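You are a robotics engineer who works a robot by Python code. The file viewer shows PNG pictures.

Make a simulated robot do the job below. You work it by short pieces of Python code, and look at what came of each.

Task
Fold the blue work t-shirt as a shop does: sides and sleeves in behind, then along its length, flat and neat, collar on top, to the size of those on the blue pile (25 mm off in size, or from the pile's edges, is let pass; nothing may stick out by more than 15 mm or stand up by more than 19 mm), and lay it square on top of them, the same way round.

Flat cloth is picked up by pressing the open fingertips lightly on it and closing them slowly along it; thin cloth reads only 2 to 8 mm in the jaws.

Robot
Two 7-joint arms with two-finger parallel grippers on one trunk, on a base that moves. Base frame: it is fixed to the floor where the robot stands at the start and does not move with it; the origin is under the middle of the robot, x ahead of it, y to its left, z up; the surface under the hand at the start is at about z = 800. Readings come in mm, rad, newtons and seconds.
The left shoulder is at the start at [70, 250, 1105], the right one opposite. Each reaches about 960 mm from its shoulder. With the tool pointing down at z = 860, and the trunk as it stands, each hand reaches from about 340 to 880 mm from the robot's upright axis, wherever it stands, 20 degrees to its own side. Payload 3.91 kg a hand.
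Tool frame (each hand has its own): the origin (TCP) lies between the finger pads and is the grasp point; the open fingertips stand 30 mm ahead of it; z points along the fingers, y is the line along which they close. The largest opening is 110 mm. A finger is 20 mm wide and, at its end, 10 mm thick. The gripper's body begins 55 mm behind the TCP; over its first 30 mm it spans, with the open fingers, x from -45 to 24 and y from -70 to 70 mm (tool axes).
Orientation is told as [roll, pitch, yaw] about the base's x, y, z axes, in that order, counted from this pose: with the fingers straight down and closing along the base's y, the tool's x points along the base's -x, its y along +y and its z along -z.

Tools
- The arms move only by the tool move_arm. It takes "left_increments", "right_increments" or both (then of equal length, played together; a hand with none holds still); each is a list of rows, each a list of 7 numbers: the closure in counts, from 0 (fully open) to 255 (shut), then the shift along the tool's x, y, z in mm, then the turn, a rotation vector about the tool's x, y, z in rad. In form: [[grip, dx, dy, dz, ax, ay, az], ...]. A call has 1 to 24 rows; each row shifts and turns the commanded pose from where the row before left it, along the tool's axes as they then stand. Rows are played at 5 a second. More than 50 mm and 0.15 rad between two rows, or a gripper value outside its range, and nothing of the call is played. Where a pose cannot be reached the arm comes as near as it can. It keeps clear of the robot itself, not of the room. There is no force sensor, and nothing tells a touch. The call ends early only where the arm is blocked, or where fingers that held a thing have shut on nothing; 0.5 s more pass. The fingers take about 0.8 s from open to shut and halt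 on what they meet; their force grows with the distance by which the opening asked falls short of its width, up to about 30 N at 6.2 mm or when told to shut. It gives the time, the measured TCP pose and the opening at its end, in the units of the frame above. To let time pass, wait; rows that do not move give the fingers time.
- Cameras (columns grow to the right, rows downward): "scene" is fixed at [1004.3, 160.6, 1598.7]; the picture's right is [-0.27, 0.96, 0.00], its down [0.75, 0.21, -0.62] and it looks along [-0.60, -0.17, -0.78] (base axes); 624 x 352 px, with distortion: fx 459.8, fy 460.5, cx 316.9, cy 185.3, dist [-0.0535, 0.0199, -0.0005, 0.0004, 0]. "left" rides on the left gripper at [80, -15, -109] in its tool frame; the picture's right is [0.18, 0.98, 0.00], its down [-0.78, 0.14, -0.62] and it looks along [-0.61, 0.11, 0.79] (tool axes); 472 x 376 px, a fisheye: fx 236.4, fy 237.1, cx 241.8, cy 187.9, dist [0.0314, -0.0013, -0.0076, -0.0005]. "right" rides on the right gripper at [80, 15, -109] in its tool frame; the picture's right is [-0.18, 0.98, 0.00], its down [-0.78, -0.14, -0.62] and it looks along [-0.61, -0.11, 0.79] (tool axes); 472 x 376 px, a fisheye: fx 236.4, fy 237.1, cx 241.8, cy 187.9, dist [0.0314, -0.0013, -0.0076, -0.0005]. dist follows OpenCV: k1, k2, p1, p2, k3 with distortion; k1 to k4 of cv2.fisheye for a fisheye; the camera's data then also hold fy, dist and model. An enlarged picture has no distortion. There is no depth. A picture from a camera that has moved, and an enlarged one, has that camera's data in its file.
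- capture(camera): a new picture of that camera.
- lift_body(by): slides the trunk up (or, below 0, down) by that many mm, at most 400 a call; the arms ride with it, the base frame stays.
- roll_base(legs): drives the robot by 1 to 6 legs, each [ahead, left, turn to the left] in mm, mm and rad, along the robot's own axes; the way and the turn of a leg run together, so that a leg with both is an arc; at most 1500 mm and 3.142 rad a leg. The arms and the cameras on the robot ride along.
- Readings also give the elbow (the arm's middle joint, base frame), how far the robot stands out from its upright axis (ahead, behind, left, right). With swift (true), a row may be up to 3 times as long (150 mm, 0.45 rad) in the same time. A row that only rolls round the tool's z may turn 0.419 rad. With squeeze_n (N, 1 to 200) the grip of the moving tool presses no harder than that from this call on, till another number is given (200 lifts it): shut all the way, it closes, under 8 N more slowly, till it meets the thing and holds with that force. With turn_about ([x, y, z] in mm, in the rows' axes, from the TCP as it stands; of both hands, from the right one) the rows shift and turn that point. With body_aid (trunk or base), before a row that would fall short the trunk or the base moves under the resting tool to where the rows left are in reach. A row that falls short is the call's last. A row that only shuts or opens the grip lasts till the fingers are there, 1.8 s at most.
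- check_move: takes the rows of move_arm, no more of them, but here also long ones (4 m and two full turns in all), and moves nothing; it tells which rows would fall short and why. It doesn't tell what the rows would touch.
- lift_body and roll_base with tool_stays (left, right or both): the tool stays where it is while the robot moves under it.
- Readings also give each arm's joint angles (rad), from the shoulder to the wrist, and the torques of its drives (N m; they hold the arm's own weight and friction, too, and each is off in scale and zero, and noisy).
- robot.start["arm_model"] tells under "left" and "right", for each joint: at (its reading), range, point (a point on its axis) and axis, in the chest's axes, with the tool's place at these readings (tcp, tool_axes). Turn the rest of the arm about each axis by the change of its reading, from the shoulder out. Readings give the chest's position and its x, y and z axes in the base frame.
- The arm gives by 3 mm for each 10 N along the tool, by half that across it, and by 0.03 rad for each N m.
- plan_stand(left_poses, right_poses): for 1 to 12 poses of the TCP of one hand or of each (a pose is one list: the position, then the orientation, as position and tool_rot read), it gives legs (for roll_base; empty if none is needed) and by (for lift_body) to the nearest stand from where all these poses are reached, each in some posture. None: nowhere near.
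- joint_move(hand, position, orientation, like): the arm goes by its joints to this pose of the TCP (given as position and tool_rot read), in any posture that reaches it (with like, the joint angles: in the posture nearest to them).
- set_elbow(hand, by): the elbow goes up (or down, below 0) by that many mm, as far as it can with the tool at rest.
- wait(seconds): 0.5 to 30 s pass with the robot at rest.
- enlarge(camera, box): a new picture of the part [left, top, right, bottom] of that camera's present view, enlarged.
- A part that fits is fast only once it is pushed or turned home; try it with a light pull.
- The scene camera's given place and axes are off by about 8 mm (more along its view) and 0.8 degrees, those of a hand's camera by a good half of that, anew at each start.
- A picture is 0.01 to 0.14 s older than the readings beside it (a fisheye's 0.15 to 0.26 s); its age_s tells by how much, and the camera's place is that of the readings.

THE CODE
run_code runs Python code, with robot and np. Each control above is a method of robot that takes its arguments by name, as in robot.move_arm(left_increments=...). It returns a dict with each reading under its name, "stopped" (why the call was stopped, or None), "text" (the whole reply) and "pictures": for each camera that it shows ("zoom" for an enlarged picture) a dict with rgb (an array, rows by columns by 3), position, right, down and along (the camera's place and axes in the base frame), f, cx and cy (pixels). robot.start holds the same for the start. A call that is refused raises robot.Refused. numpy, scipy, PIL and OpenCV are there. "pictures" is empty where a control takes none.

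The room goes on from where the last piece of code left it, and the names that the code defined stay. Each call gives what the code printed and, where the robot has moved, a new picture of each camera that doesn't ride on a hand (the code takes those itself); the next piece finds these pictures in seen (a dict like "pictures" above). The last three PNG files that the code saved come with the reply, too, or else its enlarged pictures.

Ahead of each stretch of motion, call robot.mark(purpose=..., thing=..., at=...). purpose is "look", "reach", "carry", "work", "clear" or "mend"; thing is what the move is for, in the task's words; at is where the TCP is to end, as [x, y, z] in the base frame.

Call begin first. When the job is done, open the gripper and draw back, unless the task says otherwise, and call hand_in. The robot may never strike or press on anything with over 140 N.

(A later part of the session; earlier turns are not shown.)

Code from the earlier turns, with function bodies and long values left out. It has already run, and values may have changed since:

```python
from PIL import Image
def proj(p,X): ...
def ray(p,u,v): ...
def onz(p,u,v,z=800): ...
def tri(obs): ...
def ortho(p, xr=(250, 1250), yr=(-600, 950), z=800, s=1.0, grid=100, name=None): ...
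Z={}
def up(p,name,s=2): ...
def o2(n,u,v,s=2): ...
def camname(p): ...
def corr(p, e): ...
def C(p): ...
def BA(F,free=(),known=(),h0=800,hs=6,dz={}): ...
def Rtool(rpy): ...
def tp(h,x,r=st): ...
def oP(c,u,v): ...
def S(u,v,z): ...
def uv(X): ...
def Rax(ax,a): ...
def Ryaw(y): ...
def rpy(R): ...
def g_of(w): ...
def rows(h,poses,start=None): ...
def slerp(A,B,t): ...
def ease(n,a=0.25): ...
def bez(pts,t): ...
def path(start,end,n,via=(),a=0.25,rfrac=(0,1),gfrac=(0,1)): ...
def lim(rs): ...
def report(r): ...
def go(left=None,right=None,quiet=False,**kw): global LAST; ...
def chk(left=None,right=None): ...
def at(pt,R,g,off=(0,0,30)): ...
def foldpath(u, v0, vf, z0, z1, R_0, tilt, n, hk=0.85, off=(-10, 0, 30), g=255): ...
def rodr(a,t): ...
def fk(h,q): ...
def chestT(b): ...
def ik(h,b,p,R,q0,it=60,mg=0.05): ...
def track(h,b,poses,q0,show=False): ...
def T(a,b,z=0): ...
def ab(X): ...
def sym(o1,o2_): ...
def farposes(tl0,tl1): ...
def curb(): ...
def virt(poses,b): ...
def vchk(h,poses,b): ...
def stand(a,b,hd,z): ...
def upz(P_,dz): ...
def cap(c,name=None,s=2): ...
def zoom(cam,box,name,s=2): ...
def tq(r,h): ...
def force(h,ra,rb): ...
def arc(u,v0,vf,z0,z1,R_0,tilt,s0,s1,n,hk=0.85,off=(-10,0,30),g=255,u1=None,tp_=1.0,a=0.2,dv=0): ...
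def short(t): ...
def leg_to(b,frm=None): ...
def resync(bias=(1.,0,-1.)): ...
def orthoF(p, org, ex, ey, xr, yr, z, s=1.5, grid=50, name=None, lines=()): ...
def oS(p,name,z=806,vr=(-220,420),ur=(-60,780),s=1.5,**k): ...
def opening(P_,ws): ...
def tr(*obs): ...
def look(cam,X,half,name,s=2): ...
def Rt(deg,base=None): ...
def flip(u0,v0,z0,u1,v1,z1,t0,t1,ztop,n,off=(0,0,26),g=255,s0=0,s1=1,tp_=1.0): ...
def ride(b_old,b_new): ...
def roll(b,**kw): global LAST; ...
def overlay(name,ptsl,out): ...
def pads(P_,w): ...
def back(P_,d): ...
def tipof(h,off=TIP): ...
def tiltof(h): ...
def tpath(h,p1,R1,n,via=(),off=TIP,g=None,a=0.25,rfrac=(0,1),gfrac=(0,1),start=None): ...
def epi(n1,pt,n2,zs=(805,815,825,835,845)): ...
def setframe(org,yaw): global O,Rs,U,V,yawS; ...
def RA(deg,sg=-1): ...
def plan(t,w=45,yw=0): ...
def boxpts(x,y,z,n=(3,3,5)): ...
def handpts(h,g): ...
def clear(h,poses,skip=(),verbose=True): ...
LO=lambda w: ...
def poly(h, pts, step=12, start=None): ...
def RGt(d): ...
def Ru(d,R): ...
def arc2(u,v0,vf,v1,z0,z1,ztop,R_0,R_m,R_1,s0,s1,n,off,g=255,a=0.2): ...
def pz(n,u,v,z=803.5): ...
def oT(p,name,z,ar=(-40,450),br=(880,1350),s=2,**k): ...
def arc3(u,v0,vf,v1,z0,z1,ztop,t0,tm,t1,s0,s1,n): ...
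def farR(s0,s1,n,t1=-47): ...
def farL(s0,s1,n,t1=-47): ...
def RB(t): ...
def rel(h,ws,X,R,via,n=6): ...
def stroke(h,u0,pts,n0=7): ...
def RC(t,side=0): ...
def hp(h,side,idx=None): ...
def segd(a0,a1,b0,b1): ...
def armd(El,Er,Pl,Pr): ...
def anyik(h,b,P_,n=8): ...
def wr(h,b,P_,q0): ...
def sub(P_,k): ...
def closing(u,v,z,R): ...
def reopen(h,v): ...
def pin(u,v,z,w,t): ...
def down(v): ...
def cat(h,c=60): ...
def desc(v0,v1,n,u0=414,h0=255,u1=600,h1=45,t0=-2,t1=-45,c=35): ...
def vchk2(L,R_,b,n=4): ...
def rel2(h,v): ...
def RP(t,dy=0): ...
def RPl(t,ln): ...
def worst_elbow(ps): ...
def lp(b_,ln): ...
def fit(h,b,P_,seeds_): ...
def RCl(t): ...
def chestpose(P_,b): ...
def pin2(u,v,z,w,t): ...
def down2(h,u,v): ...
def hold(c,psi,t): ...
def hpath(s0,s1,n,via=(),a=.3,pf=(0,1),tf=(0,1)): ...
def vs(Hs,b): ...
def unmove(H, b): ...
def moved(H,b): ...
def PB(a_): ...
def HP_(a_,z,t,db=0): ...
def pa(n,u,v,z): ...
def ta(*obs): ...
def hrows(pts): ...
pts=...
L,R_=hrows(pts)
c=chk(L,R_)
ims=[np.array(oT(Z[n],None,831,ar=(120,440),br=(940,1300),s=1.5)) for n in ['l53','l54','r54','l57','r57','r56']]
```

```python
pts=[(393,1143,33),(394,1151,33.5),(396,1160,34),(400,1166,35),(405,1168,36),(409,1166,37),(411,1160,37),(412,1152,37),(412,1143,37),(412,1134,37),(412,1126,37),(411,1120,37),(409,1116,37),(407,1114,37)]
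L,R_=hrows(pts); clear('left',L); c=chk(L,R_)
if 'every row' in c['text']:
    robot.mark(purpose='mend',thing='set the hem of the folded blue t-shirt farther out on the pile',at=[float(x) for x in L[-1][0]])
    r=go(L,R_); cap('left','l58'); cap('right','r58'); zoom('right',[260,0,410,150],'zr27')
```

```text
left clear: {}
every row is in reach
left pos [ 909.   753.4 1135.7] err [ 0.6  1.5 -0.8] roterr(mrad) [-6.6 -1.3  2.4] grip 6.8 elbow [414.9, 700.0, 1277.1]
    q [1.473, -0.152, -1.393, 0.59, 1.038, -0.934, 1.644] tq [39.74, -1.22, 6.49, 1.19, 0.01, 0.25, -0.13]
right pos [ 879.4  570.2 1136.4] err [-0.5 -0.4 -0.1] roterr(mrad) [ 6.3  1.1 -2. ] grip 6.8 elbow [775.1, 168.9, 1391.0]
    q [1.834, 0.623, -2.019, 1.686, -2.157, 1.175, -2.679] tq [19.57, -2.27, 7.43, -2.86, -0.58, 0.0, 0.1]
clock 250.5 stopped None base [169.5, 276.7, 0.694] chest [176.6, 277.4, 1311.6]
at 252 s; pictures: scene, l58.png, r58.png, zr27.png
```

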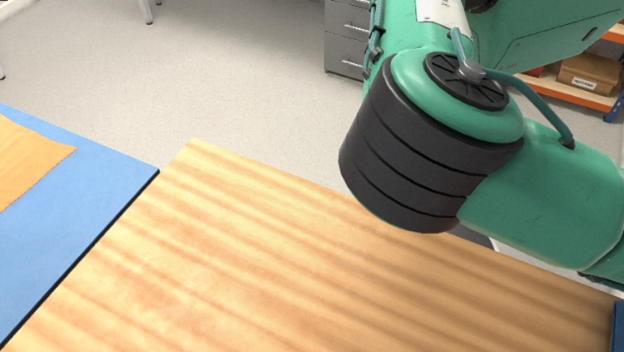

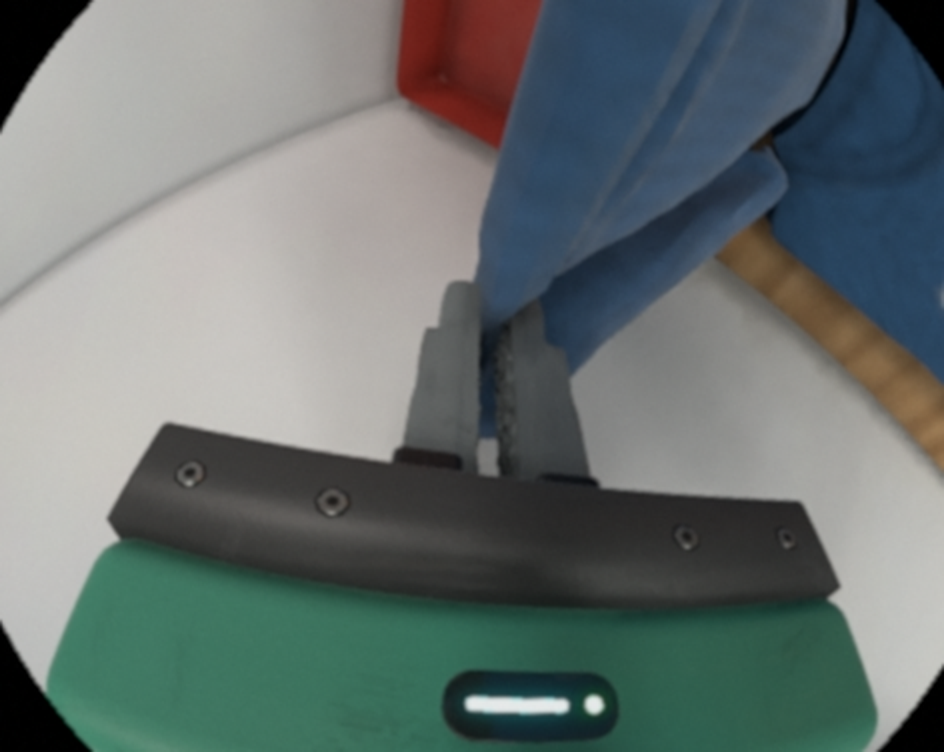

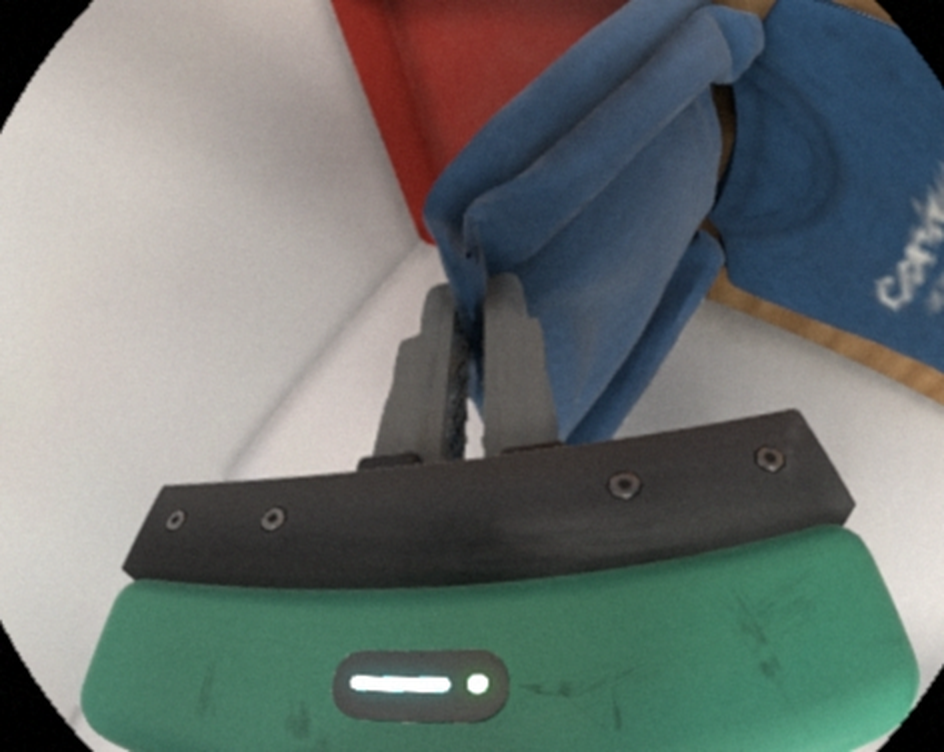

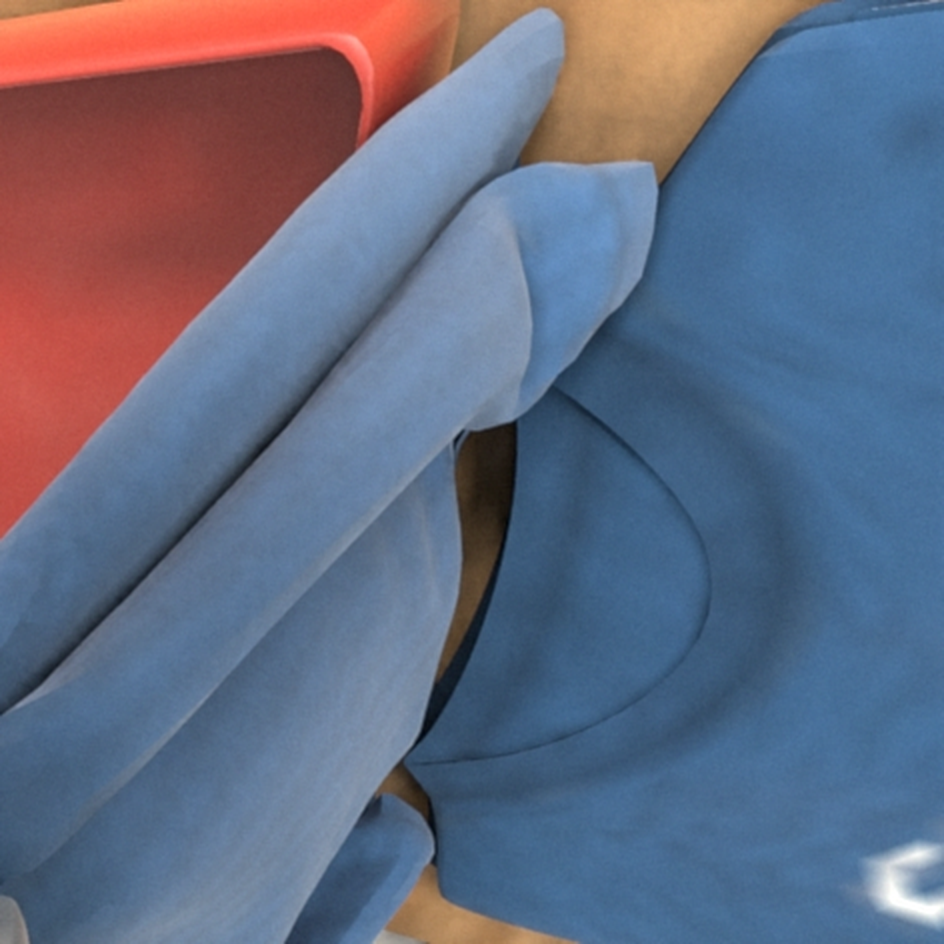

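```python
pts=[(407+(296-407)*e,1114+2*np.sin(np.pi*e)-1*e,37-2*e) for e in ease(13,.35)]
L,R_=hrows(pts); c=chk(L,R_)
if 'every row' in c['text']:
    robot.mark(purpose='carry',thing='lay the folded blue t-shirt on the blue pile',at=[float(x) for x in T(55,1118,853)])
    r=go(L,R_); cap('left','l59'); cap('right','r59'); zoom('right',[220,0,370,150],'zr28')
```

```text
every row is in reach
left pos [ 799.9  770.  1135.4] err [ 0.3  0.5 -0.7] roterr(mrad) [-10.    1.1   0.9] grip 6.8 elbow [322.9, 813.9, 1274.1]
    q [1.466, 0.215, -1.468, 1.22, 0.979, -1.084, 1.911] tq [36.93, -0.19, 11.89, 0.3, -0.32, 0.17, -0.08]
right pos [ 771.2  588.1 1135.6] err [ 0.1 -0.1 -0.5] roterr(mrad) [ 6.   3.4 -4.5] grip 6.8 elbow [768.0, 205.1, 1398.1]
    q [1.836, 0.531, -1.977, 1.862, -2.142, 1.328, -2.464] tq [18.44, -1.55, 7.12, -2.27, -0.59, 0.06, 0.03]
clock 255.5 stopped None base [169.5, 276.7, 0.694] chest [176.0, 278.0, 1312.6]
at 256 s; pictures: scene, l59.png, r59.png, zr28.png
```

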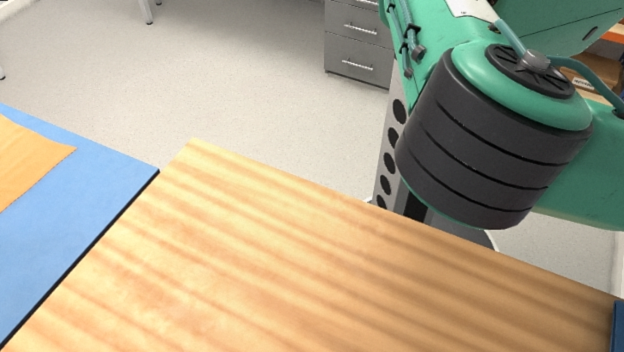

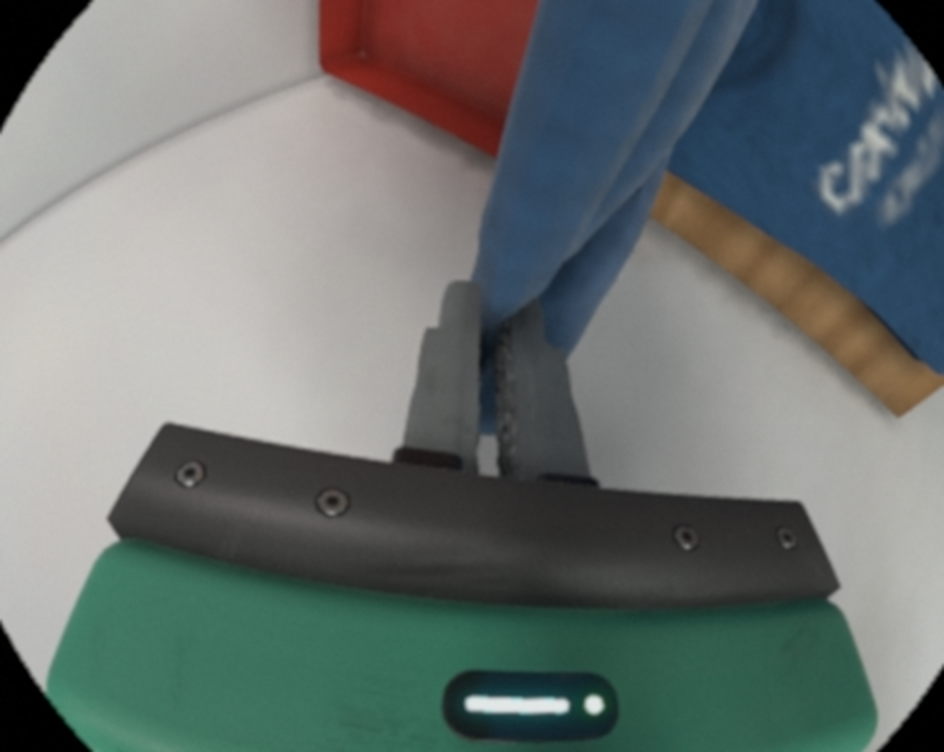

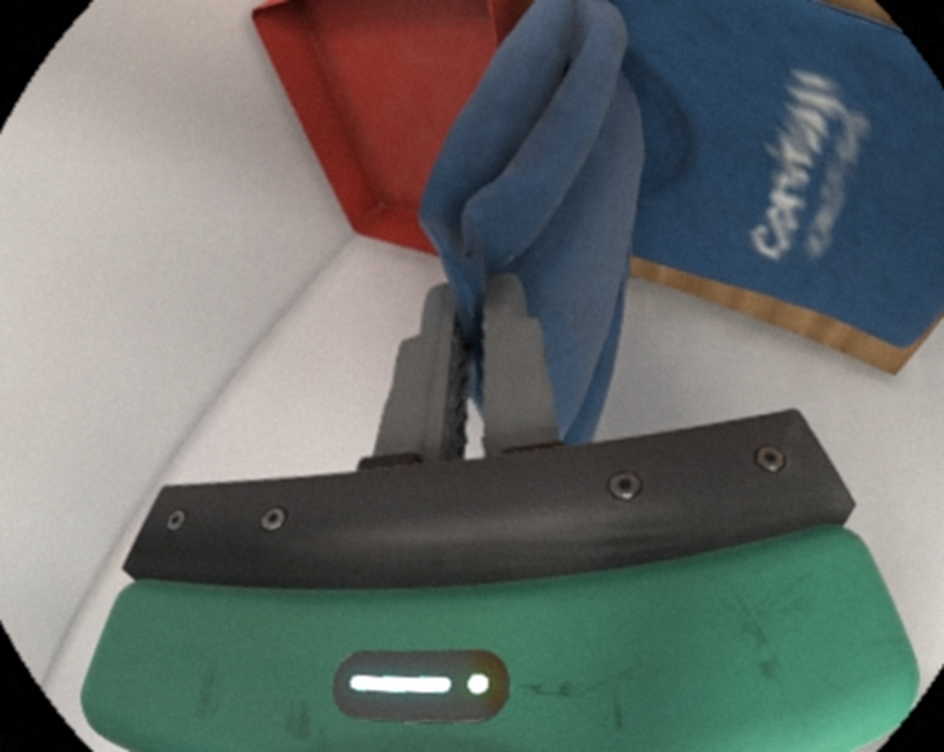

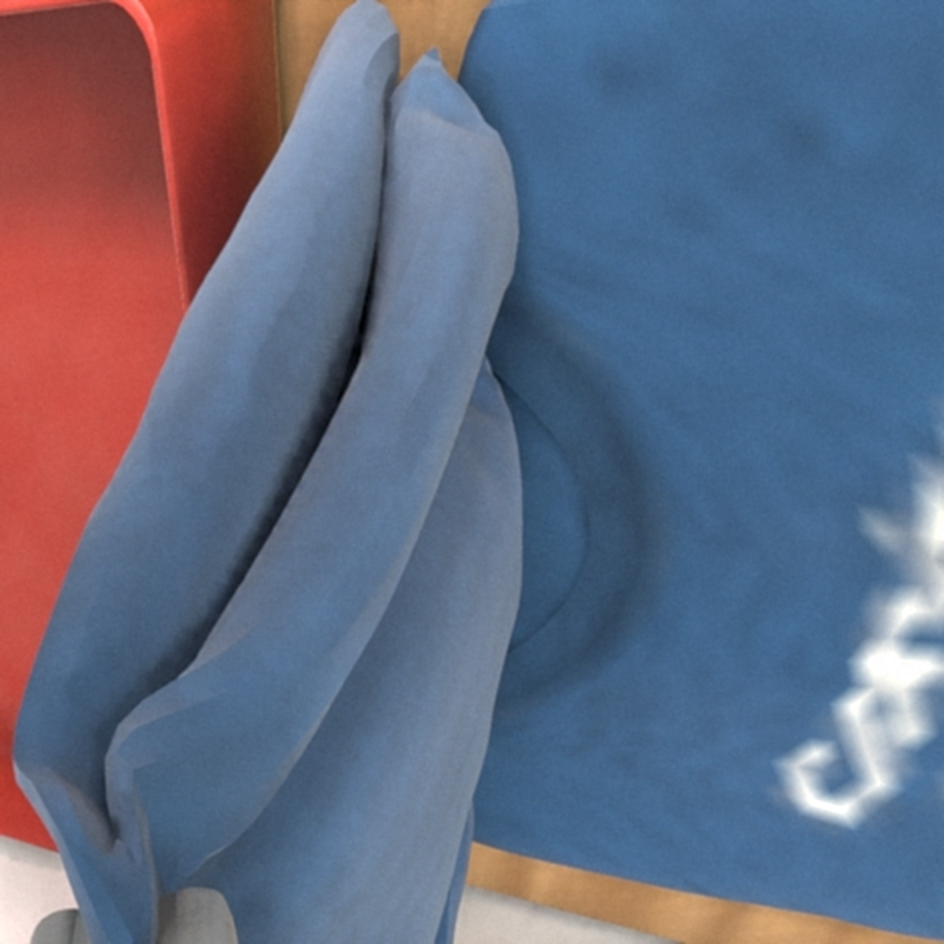

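```python
def acur(h): return 47+h-45*(1-np.exp(-h/60))
ctrl=np.array([(296,1113),(281,1107),(266,1097)]+[(acur(h),838+h) for h in (245,220,190,160,130,100)])
s=np.r_[0,np.cumsum(np.linalg.norm(np.diff(ctrl,axis=0),axis=1))]
pts=[(np.interp(e*s[-1],s,ctrl[:,0]),np.interp(e*s[-1],s,ctrl[:,1]),35+8*e) for e in ease(18,.25)]
L,R_=hrows(pts); print(lim(rows('left',L))); clear('left',L); clear('right',R_); c=chk(L,R_)
if 'every row' in c['text']:
    r=go(L,R_); print(ab(r['left_elbow'])); cap('left','l60'); cap('right','r60')
```

```text
(np.float64(17.7), np.float64(0.009))
left clear: {}
right clear: {}
every row is in reach
left pos [614.7 799.7 957.1] err [ 1.2  0.1 -1.5] roterr(mrad) [-7.8 -0.9  2.9] grip 6.6 elbow [139.0, 878.0, 1169.1]
    q [1.117, 0.67, -1.546, 1.728, 0.483, -0.826, 2.262] tq [27.69, 1.69, 12.17, 2.32, -0.3, -0.02, -0.1]
right pos [585.3 619.8 957.3] err [ 0.3  1.4 -1.3] roterr(mrad) [ 7.4 -2.9 -1.8] grip 6.8 elbow [696.9, 376.1, 1282.0]
    q [1.524, 0.068, -2.14, 1.826, -2.41, 1.602, -1.963] tq [17.56, -1.34, 6.0, 1.73, -0.45, 0.49, 0.1]
clock 260.3 stopped None base [169.5, 276.7, 0.694] chest [174.2, 279.0, 1311.4]
[-391.2 1182.3 1169.1]
at 261 s; pictures: scene, l60.png, r60.png
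```

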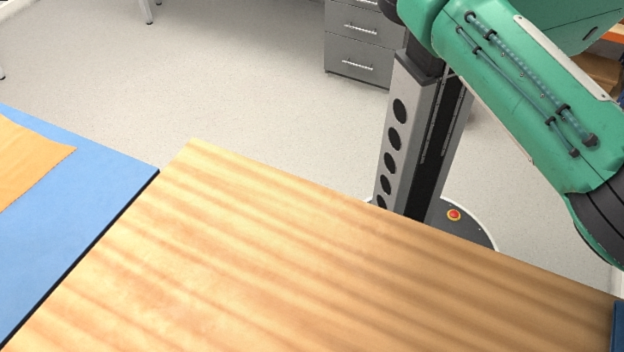

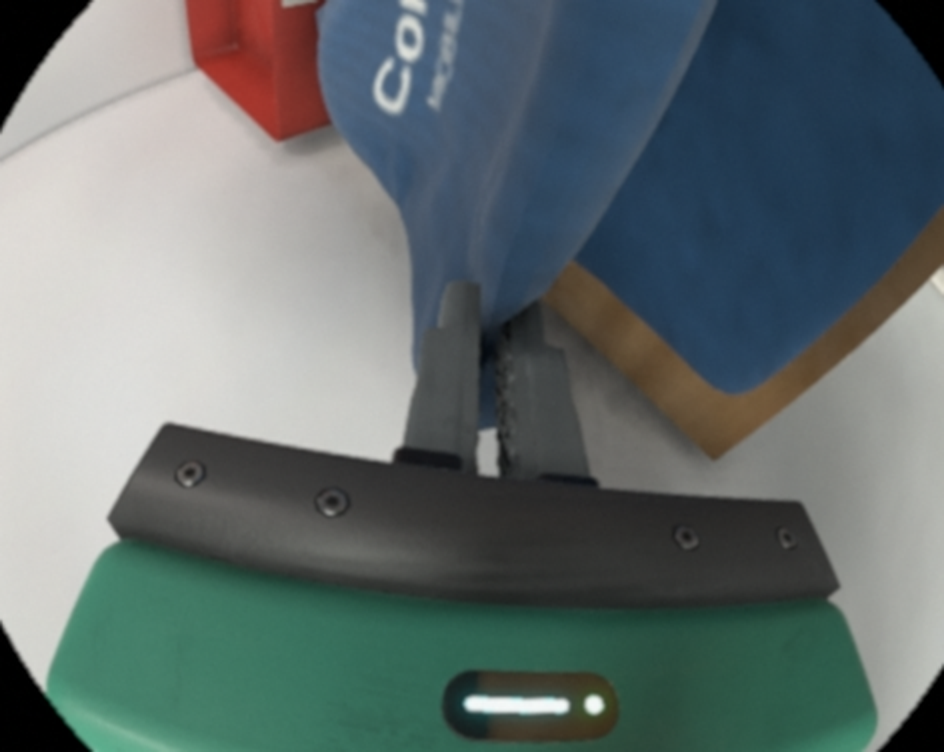

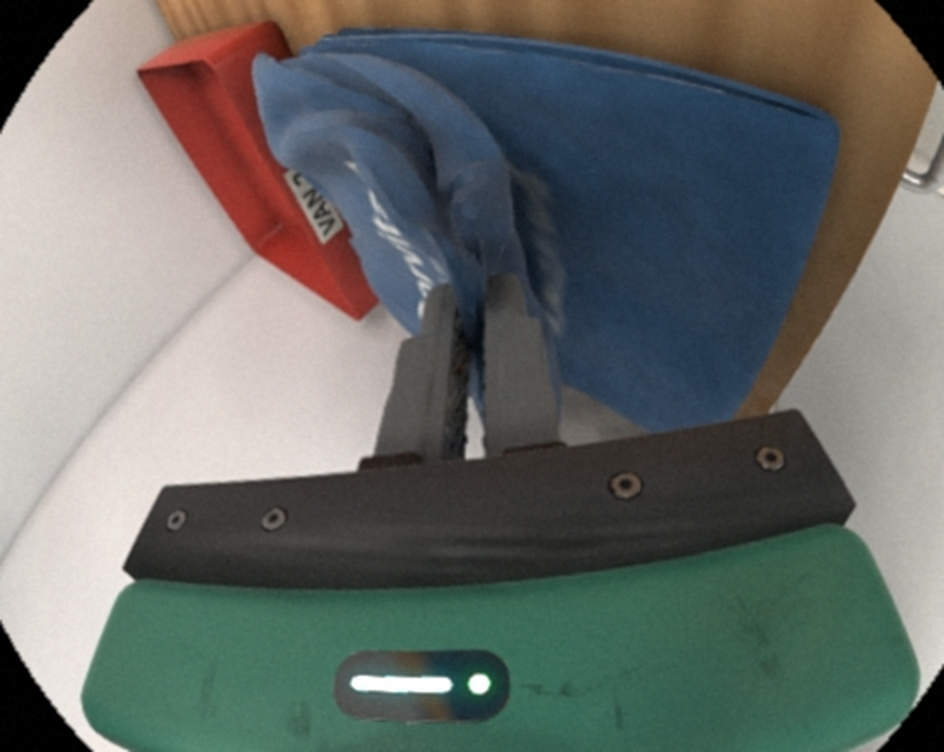

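```python
zoom('right',[110,0,290,180],'zr29')
ims=[np.array(oT(Z[n],None,828,ar=(-30,420),br=(930,1330),s=1.6)) for n in ['l60','r60']]
Image.fromarray(np.hstack(ims)).save('o60.png')
zoom('left',[140,0,300,160],'zl29')
print(ab(C(Z['r60'])['position']),ab(C(Z['l60'])['position']))
```

```text
[ 32.6 902.7 996.3] [  53.3 1083.  1016.5]
at 261 s; pictures: zr29.png, o60.png, zl29.png
```

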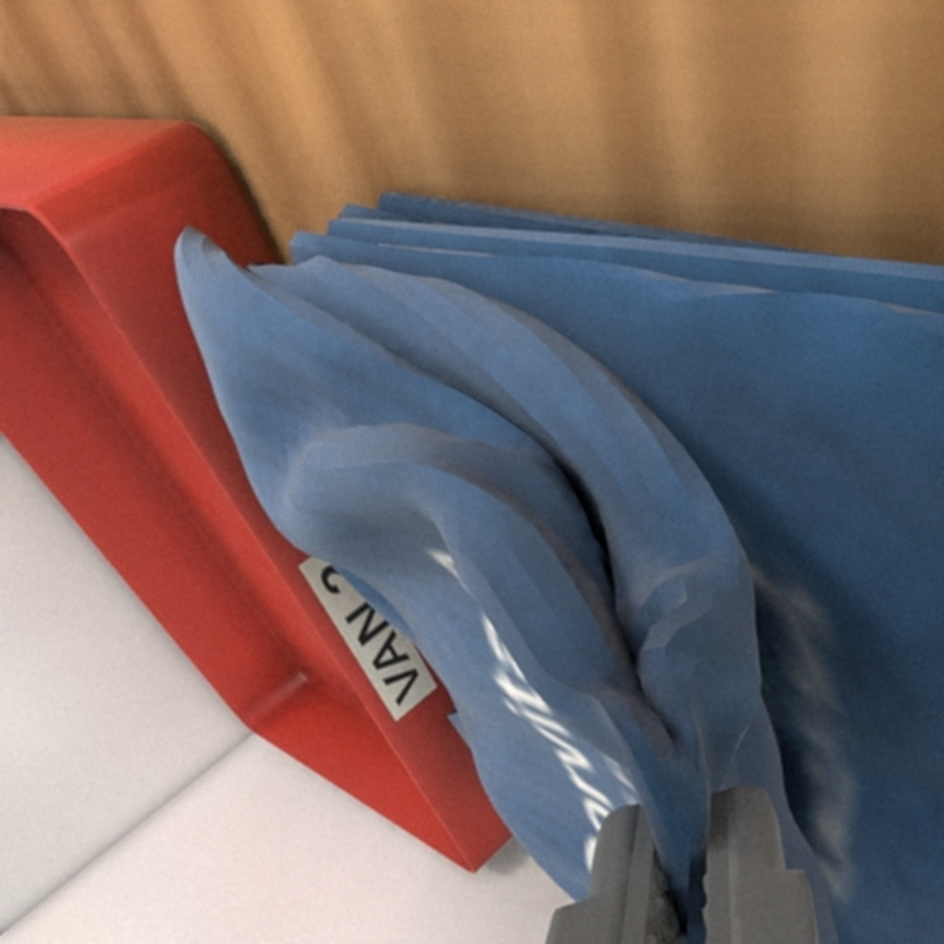

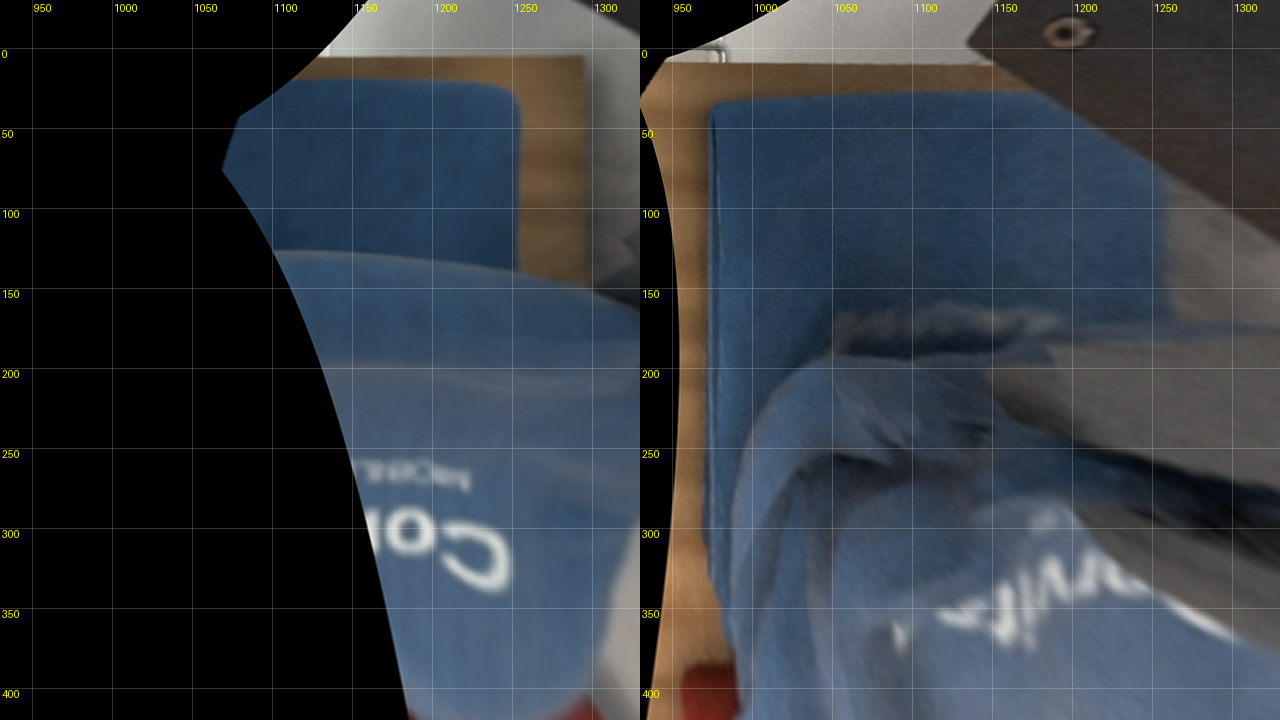

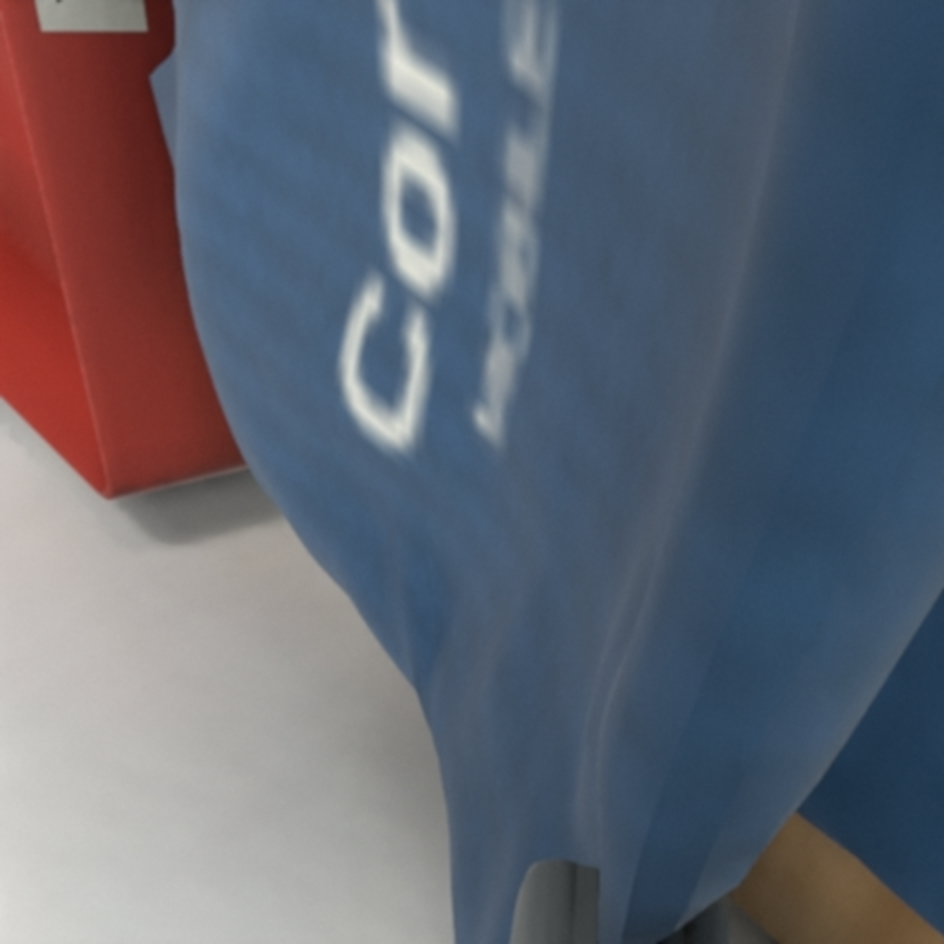

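```python
ctrl=np.array([(acur(100),938),(92,916),(74,893),(60,872),(49,857)])
s=np.r_[0,np.cumsum(np.linalg.norm(np.diff(ctrl,axis=0),axis=1))]
pts=[(np.interp(e*s[-1],s,ctrl[:,0]),np.interp(e*s[-1],s,ctrl[:,1]),43+15*e) for e in ease(11,.3)]
L,R_=hrows(pts); clear('left',L); clear('right',R_); c=chk(L,R_)
if 'every row' in c['text']:
    r=go(L,R_); print(ab(r['left_elbow'])); cap('left','l61'); cap('right','r61'); zoom('right',[110,0,290,180],'zr30')
```

```text
left clear: {'finger/pile': (12.4, 10)}
right clear: {'finger/pile': (12.4, 10)}
every row is in reach
left pos [550.1 809.  869.5] err [ 1.9 -1.3 -2.4] roterr(mrad) [-5.6 -5.7  0. ] grip 6.8 elbow [43.0, 839.0, 1084.2]
    q [0.689, 0.773, -1.314, 1.696, -0.101, -0.476, 2.553] tq [21.1, 4.28, 9.16, 4.15, -0.1, -0.02, -0.08]
right pos [520.3 630.  870.9] err [ 0.6  0.9 -1. ] roterr(mrad) [ 0.9 -1.  -1.2] grip 6.8 elbow [604.9, 442.2, 1198.9]
    q [1.309, -0.215, -2.309, 1.55, -2.487, 1.794, -1.901] tq [15.43, -3.46, 5.11, 2.03, -0.45, 0.45, 0.07]
clock 263.3 stopped None base [169.6, 276.7, 0.694] chest [173.0, 278.9, 1311.9]
[-479.  1127.3 1084.2]
at 266 s; pictures: scene, l61.png, r61.png, zr30.png
```

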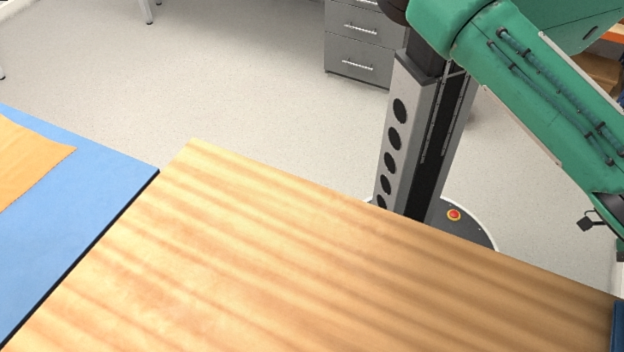

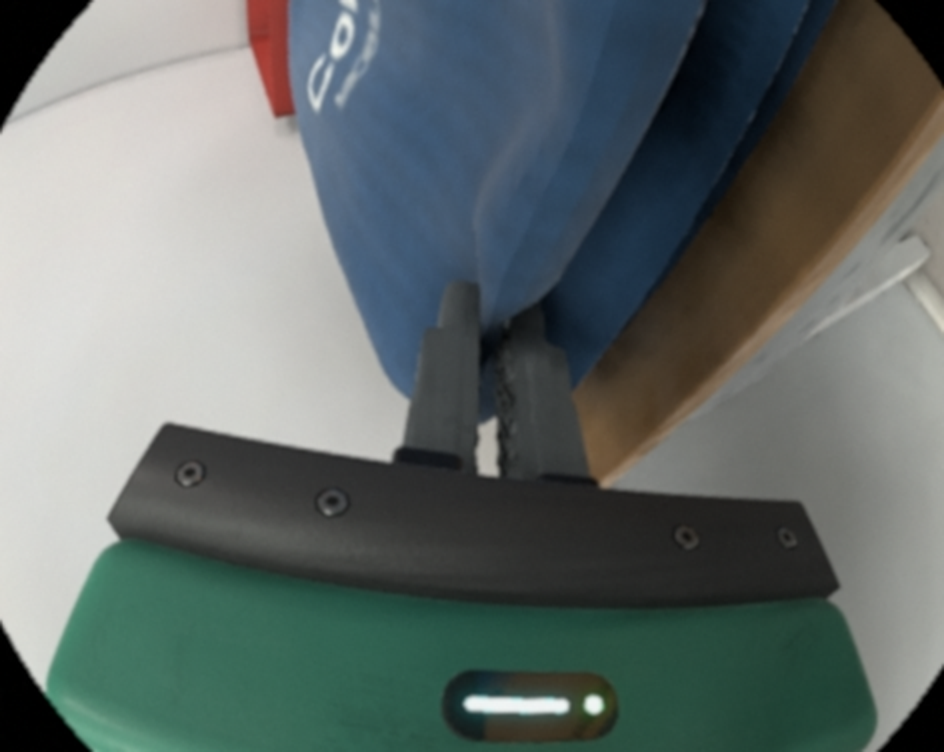

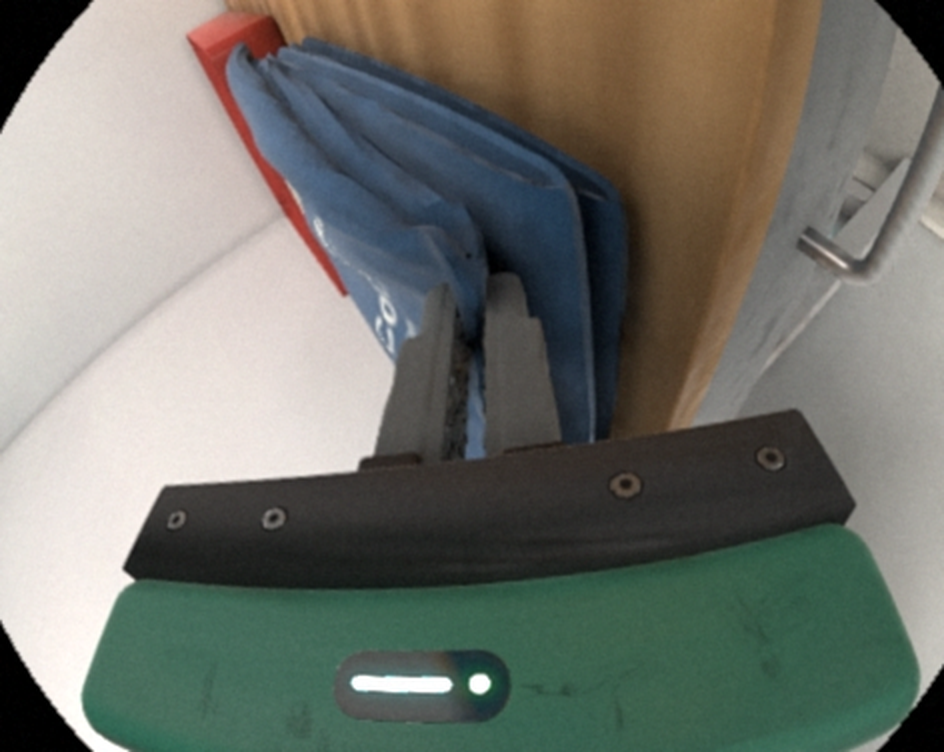

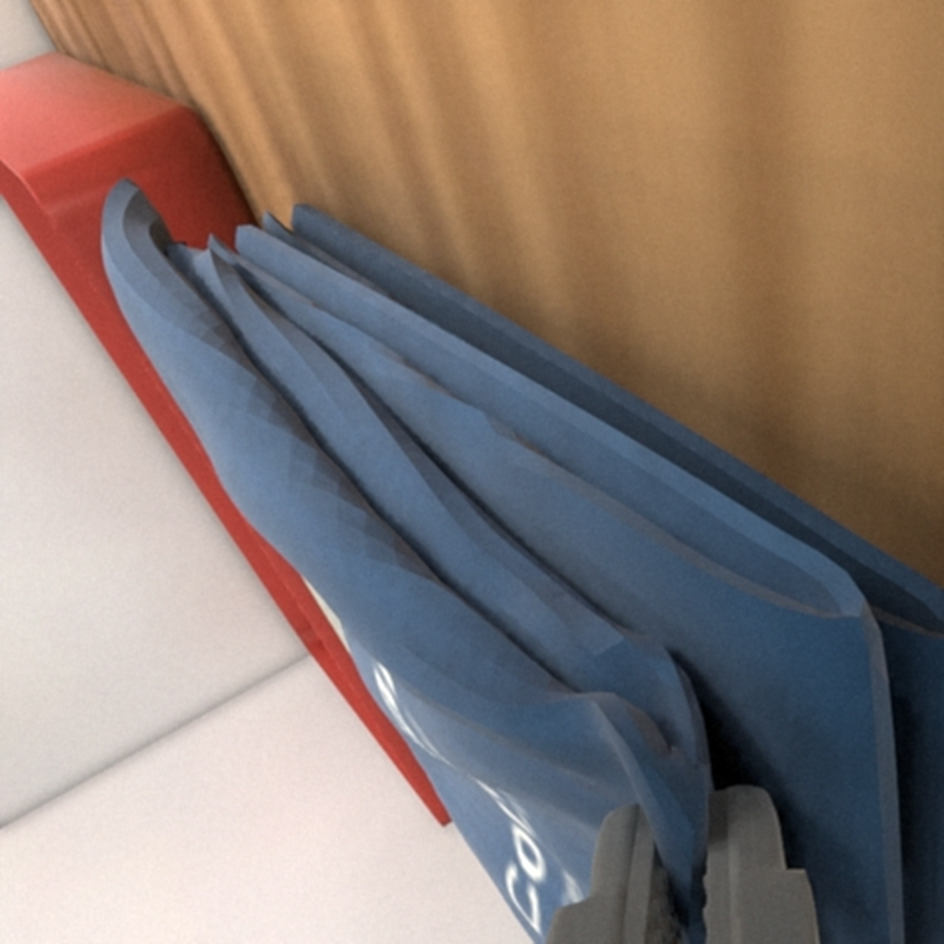

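```python
def pb(n,u,v,b_):
    p=C(Z[n]); X0=np.array(p['position']); X1=onz(p,*o2(n,u,v)[1:],z=800); A0,A1=ab(X0),ab(X1); t=(b_-A0[1])/(A1[1]-A0[1]); return A0+t*(A1-A0)
def pa_(n,u,v,a0):
    p=C(Z[n]); X0=np.array(p['position']); X1=onz(p,*o2(n,u,v)[1:],z=800); A0,A1=ab(X0),ab(X1); t=(a0-A0[0])/(A1[0]-A0[0]); return A0+t*(A1-A0)
print(ab(C(Z['r61'])['position']),ab(C(Z['l61'])['position']))
for nm,p in [('shoulder tip',(125,180)),('shoulder top',(103,240)),('hem corner',(212,235)),('pile top corner',(243,226)),('pile low corner',(300,205)),('fold corner top',(590,693)),('fold corner low',(665,645)),('pile near corner',(862,610))]:
    print(nm,[pb('zr30',*p,b_).round() for b_ in (975,985,995)])
for p in [(560,285),(620,170),(680,50)]: print('fold sil',p,pa('l61',*p,850),pa('l61',*p,858))
for p in [(590,375),(660,270),(750,115)]: print('pile edge',p,pa('l61',*p,825),pa('l61',*p,810))
zoom('left',[200,60,360,220],'zl31'); zoom('right',[190,80,310,200],'zr31')
```

```text
[-41.8 902.2 893.9] [ -26.5 1080.9  917.1]
shoulder tip [array([462., 975., 838.]), array([531., 985., 831.]), array([601., 995., 823.])]
shoulder top [array([387., 975., 863.]), array([446., 985., 859.]), array([505., 995., 855.])]
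hem corner [array([338., 975., 837.]), array([390., 985., 829.]), array([442., 995., 821.])]
pile top corner [array([333., 975., 827.]), array([385., 985., 818.]), array([436., 995., 809.])]
pile low corner [array([329., 975., 809.]), array([380., 985., 797.]), array([431., 995., 785.])]
fold corner top [array([ 52., 975., 863.]), array([ 64., 985., 859.]), array([ 77., 995., 855.])]
fold corner low [array([ 52., 975., 850.]), array([ 65., 985., 844.]), array([ 78., 995., 838.])]
pile near corner [array([ 37., 975., 828.]), array([ 48., 985., 818.]), array([ 59., 995., 809.])]
fold sil (560, 285) [  30.1 1162.5  850. ] [  23.4 1152.8  858. ]
fold sil (620, 170) [  27.5 1125.7  850. ] [  21.1 1120.4  858. ]
fold sil (680, 50) [  25.8 1098.7  850. ] [  19.6 1096.6  858. ]
pile edge (590, 375) [  22.5 1208.3  825. ] [  30.5 1229.   810. ]
pile edge (660, 270) [  21.8 1155.4  825. ] [  29.6 1167.6  810. ]
pile edge (750, 115) [  22.1 1108.2  825. ] [  30.  1112.7  810. ]
at 269 s; pictures: zl31.png, zr31.png
```

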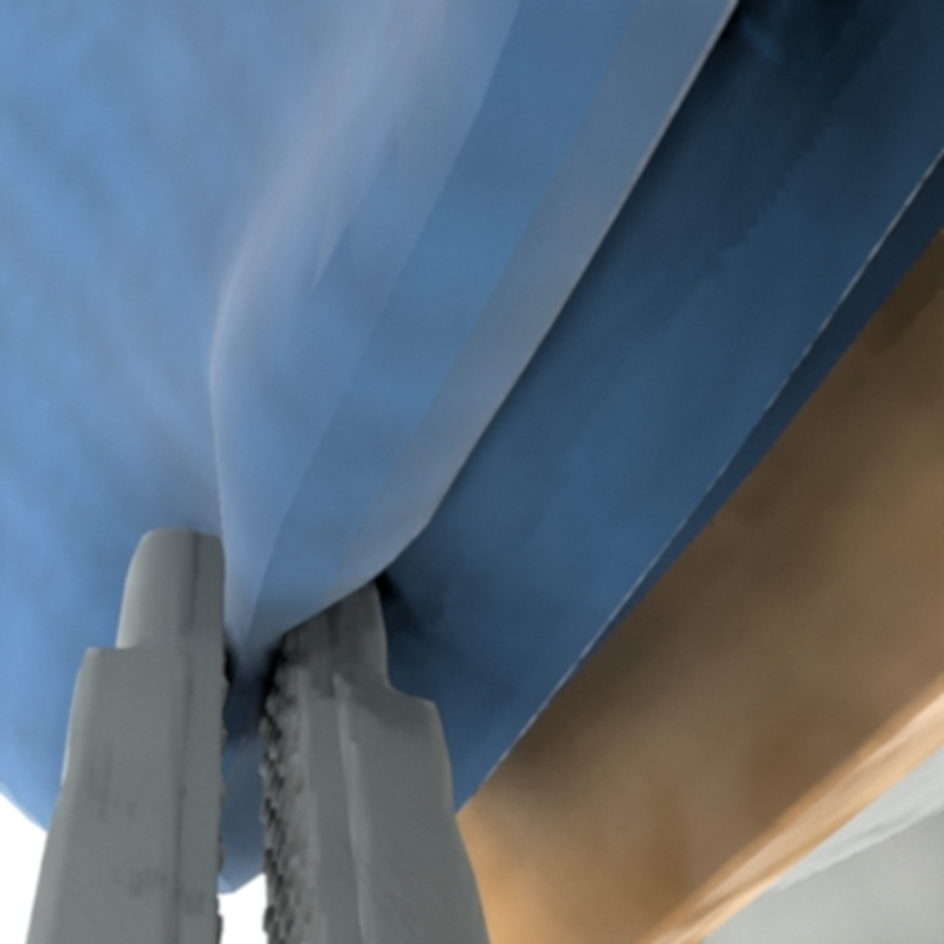

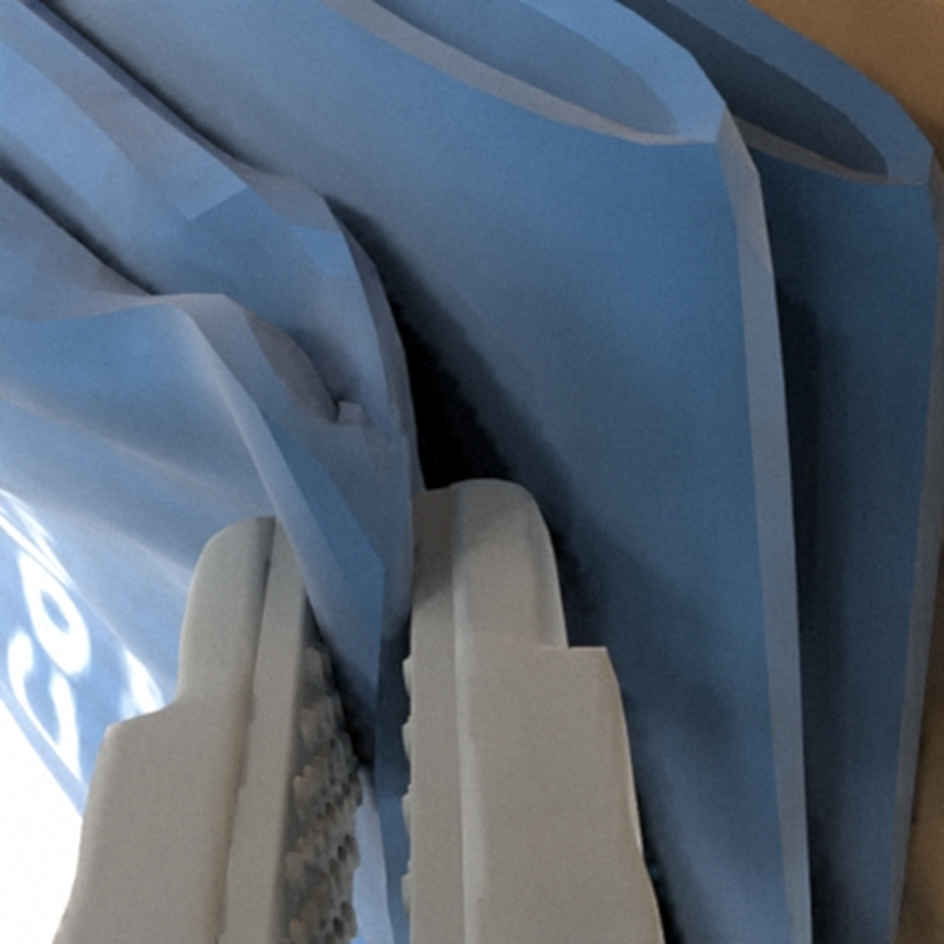

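```python
pts=[(49+(37-49)*e,857-6*e,58+4*e) for e in ease(4,.4)]
L,R_=hrows(pts); clear('left',L); clear('right',R_); c=chk(L,R_)
if 'every row' in c['text']:
    r=go(L,R_); cap('left','l62'); cap('right','r62'); zoom('right',[110,0,290,180],'zr32')
```

```text
left clear: {'finger/pile': (6.2, 3), 'finger/table': (38.2, 3)}
right clear: {'finger/pile': (6.2, 3), 'finger/table': (38.2, 3)}
every row is in reach
left pos [537.4 810.7 864.1] err [ 2.  -1.7 -0.1] roterr(mrad) [-3.7 -5.   0.7] grip 6.6 elbow [19.0, 818.8, 1062.1]
    q [0.55, 0.77, -1.169, 1.686, -0.209, -0.396, 2.574] tq [17.37, 5.73, 5.79, 3.71, 0.21, -0.27, -0.14]
right pos [508.  632.  864.4] err [1.2 0.8 0.2] roterr(mrad) [ 3.5 -6.1  2.3] grip 6.6 elbow [584.0, 452.2, 1188.2]
    q [1.274, -0.272, -2.347, 1.489, -2.494, 1.845, -1.906] tq [12.86, -5.14, 4.65, 2.5, 0.02, -0.3, 0.09]
clock 270.8 stopped None base [169.6, 276.7, 0.694] chest [172.3, 277.9, 1313.0]
at 273 s; pictures: scene, l62.png, r62.png, zr32.png
```

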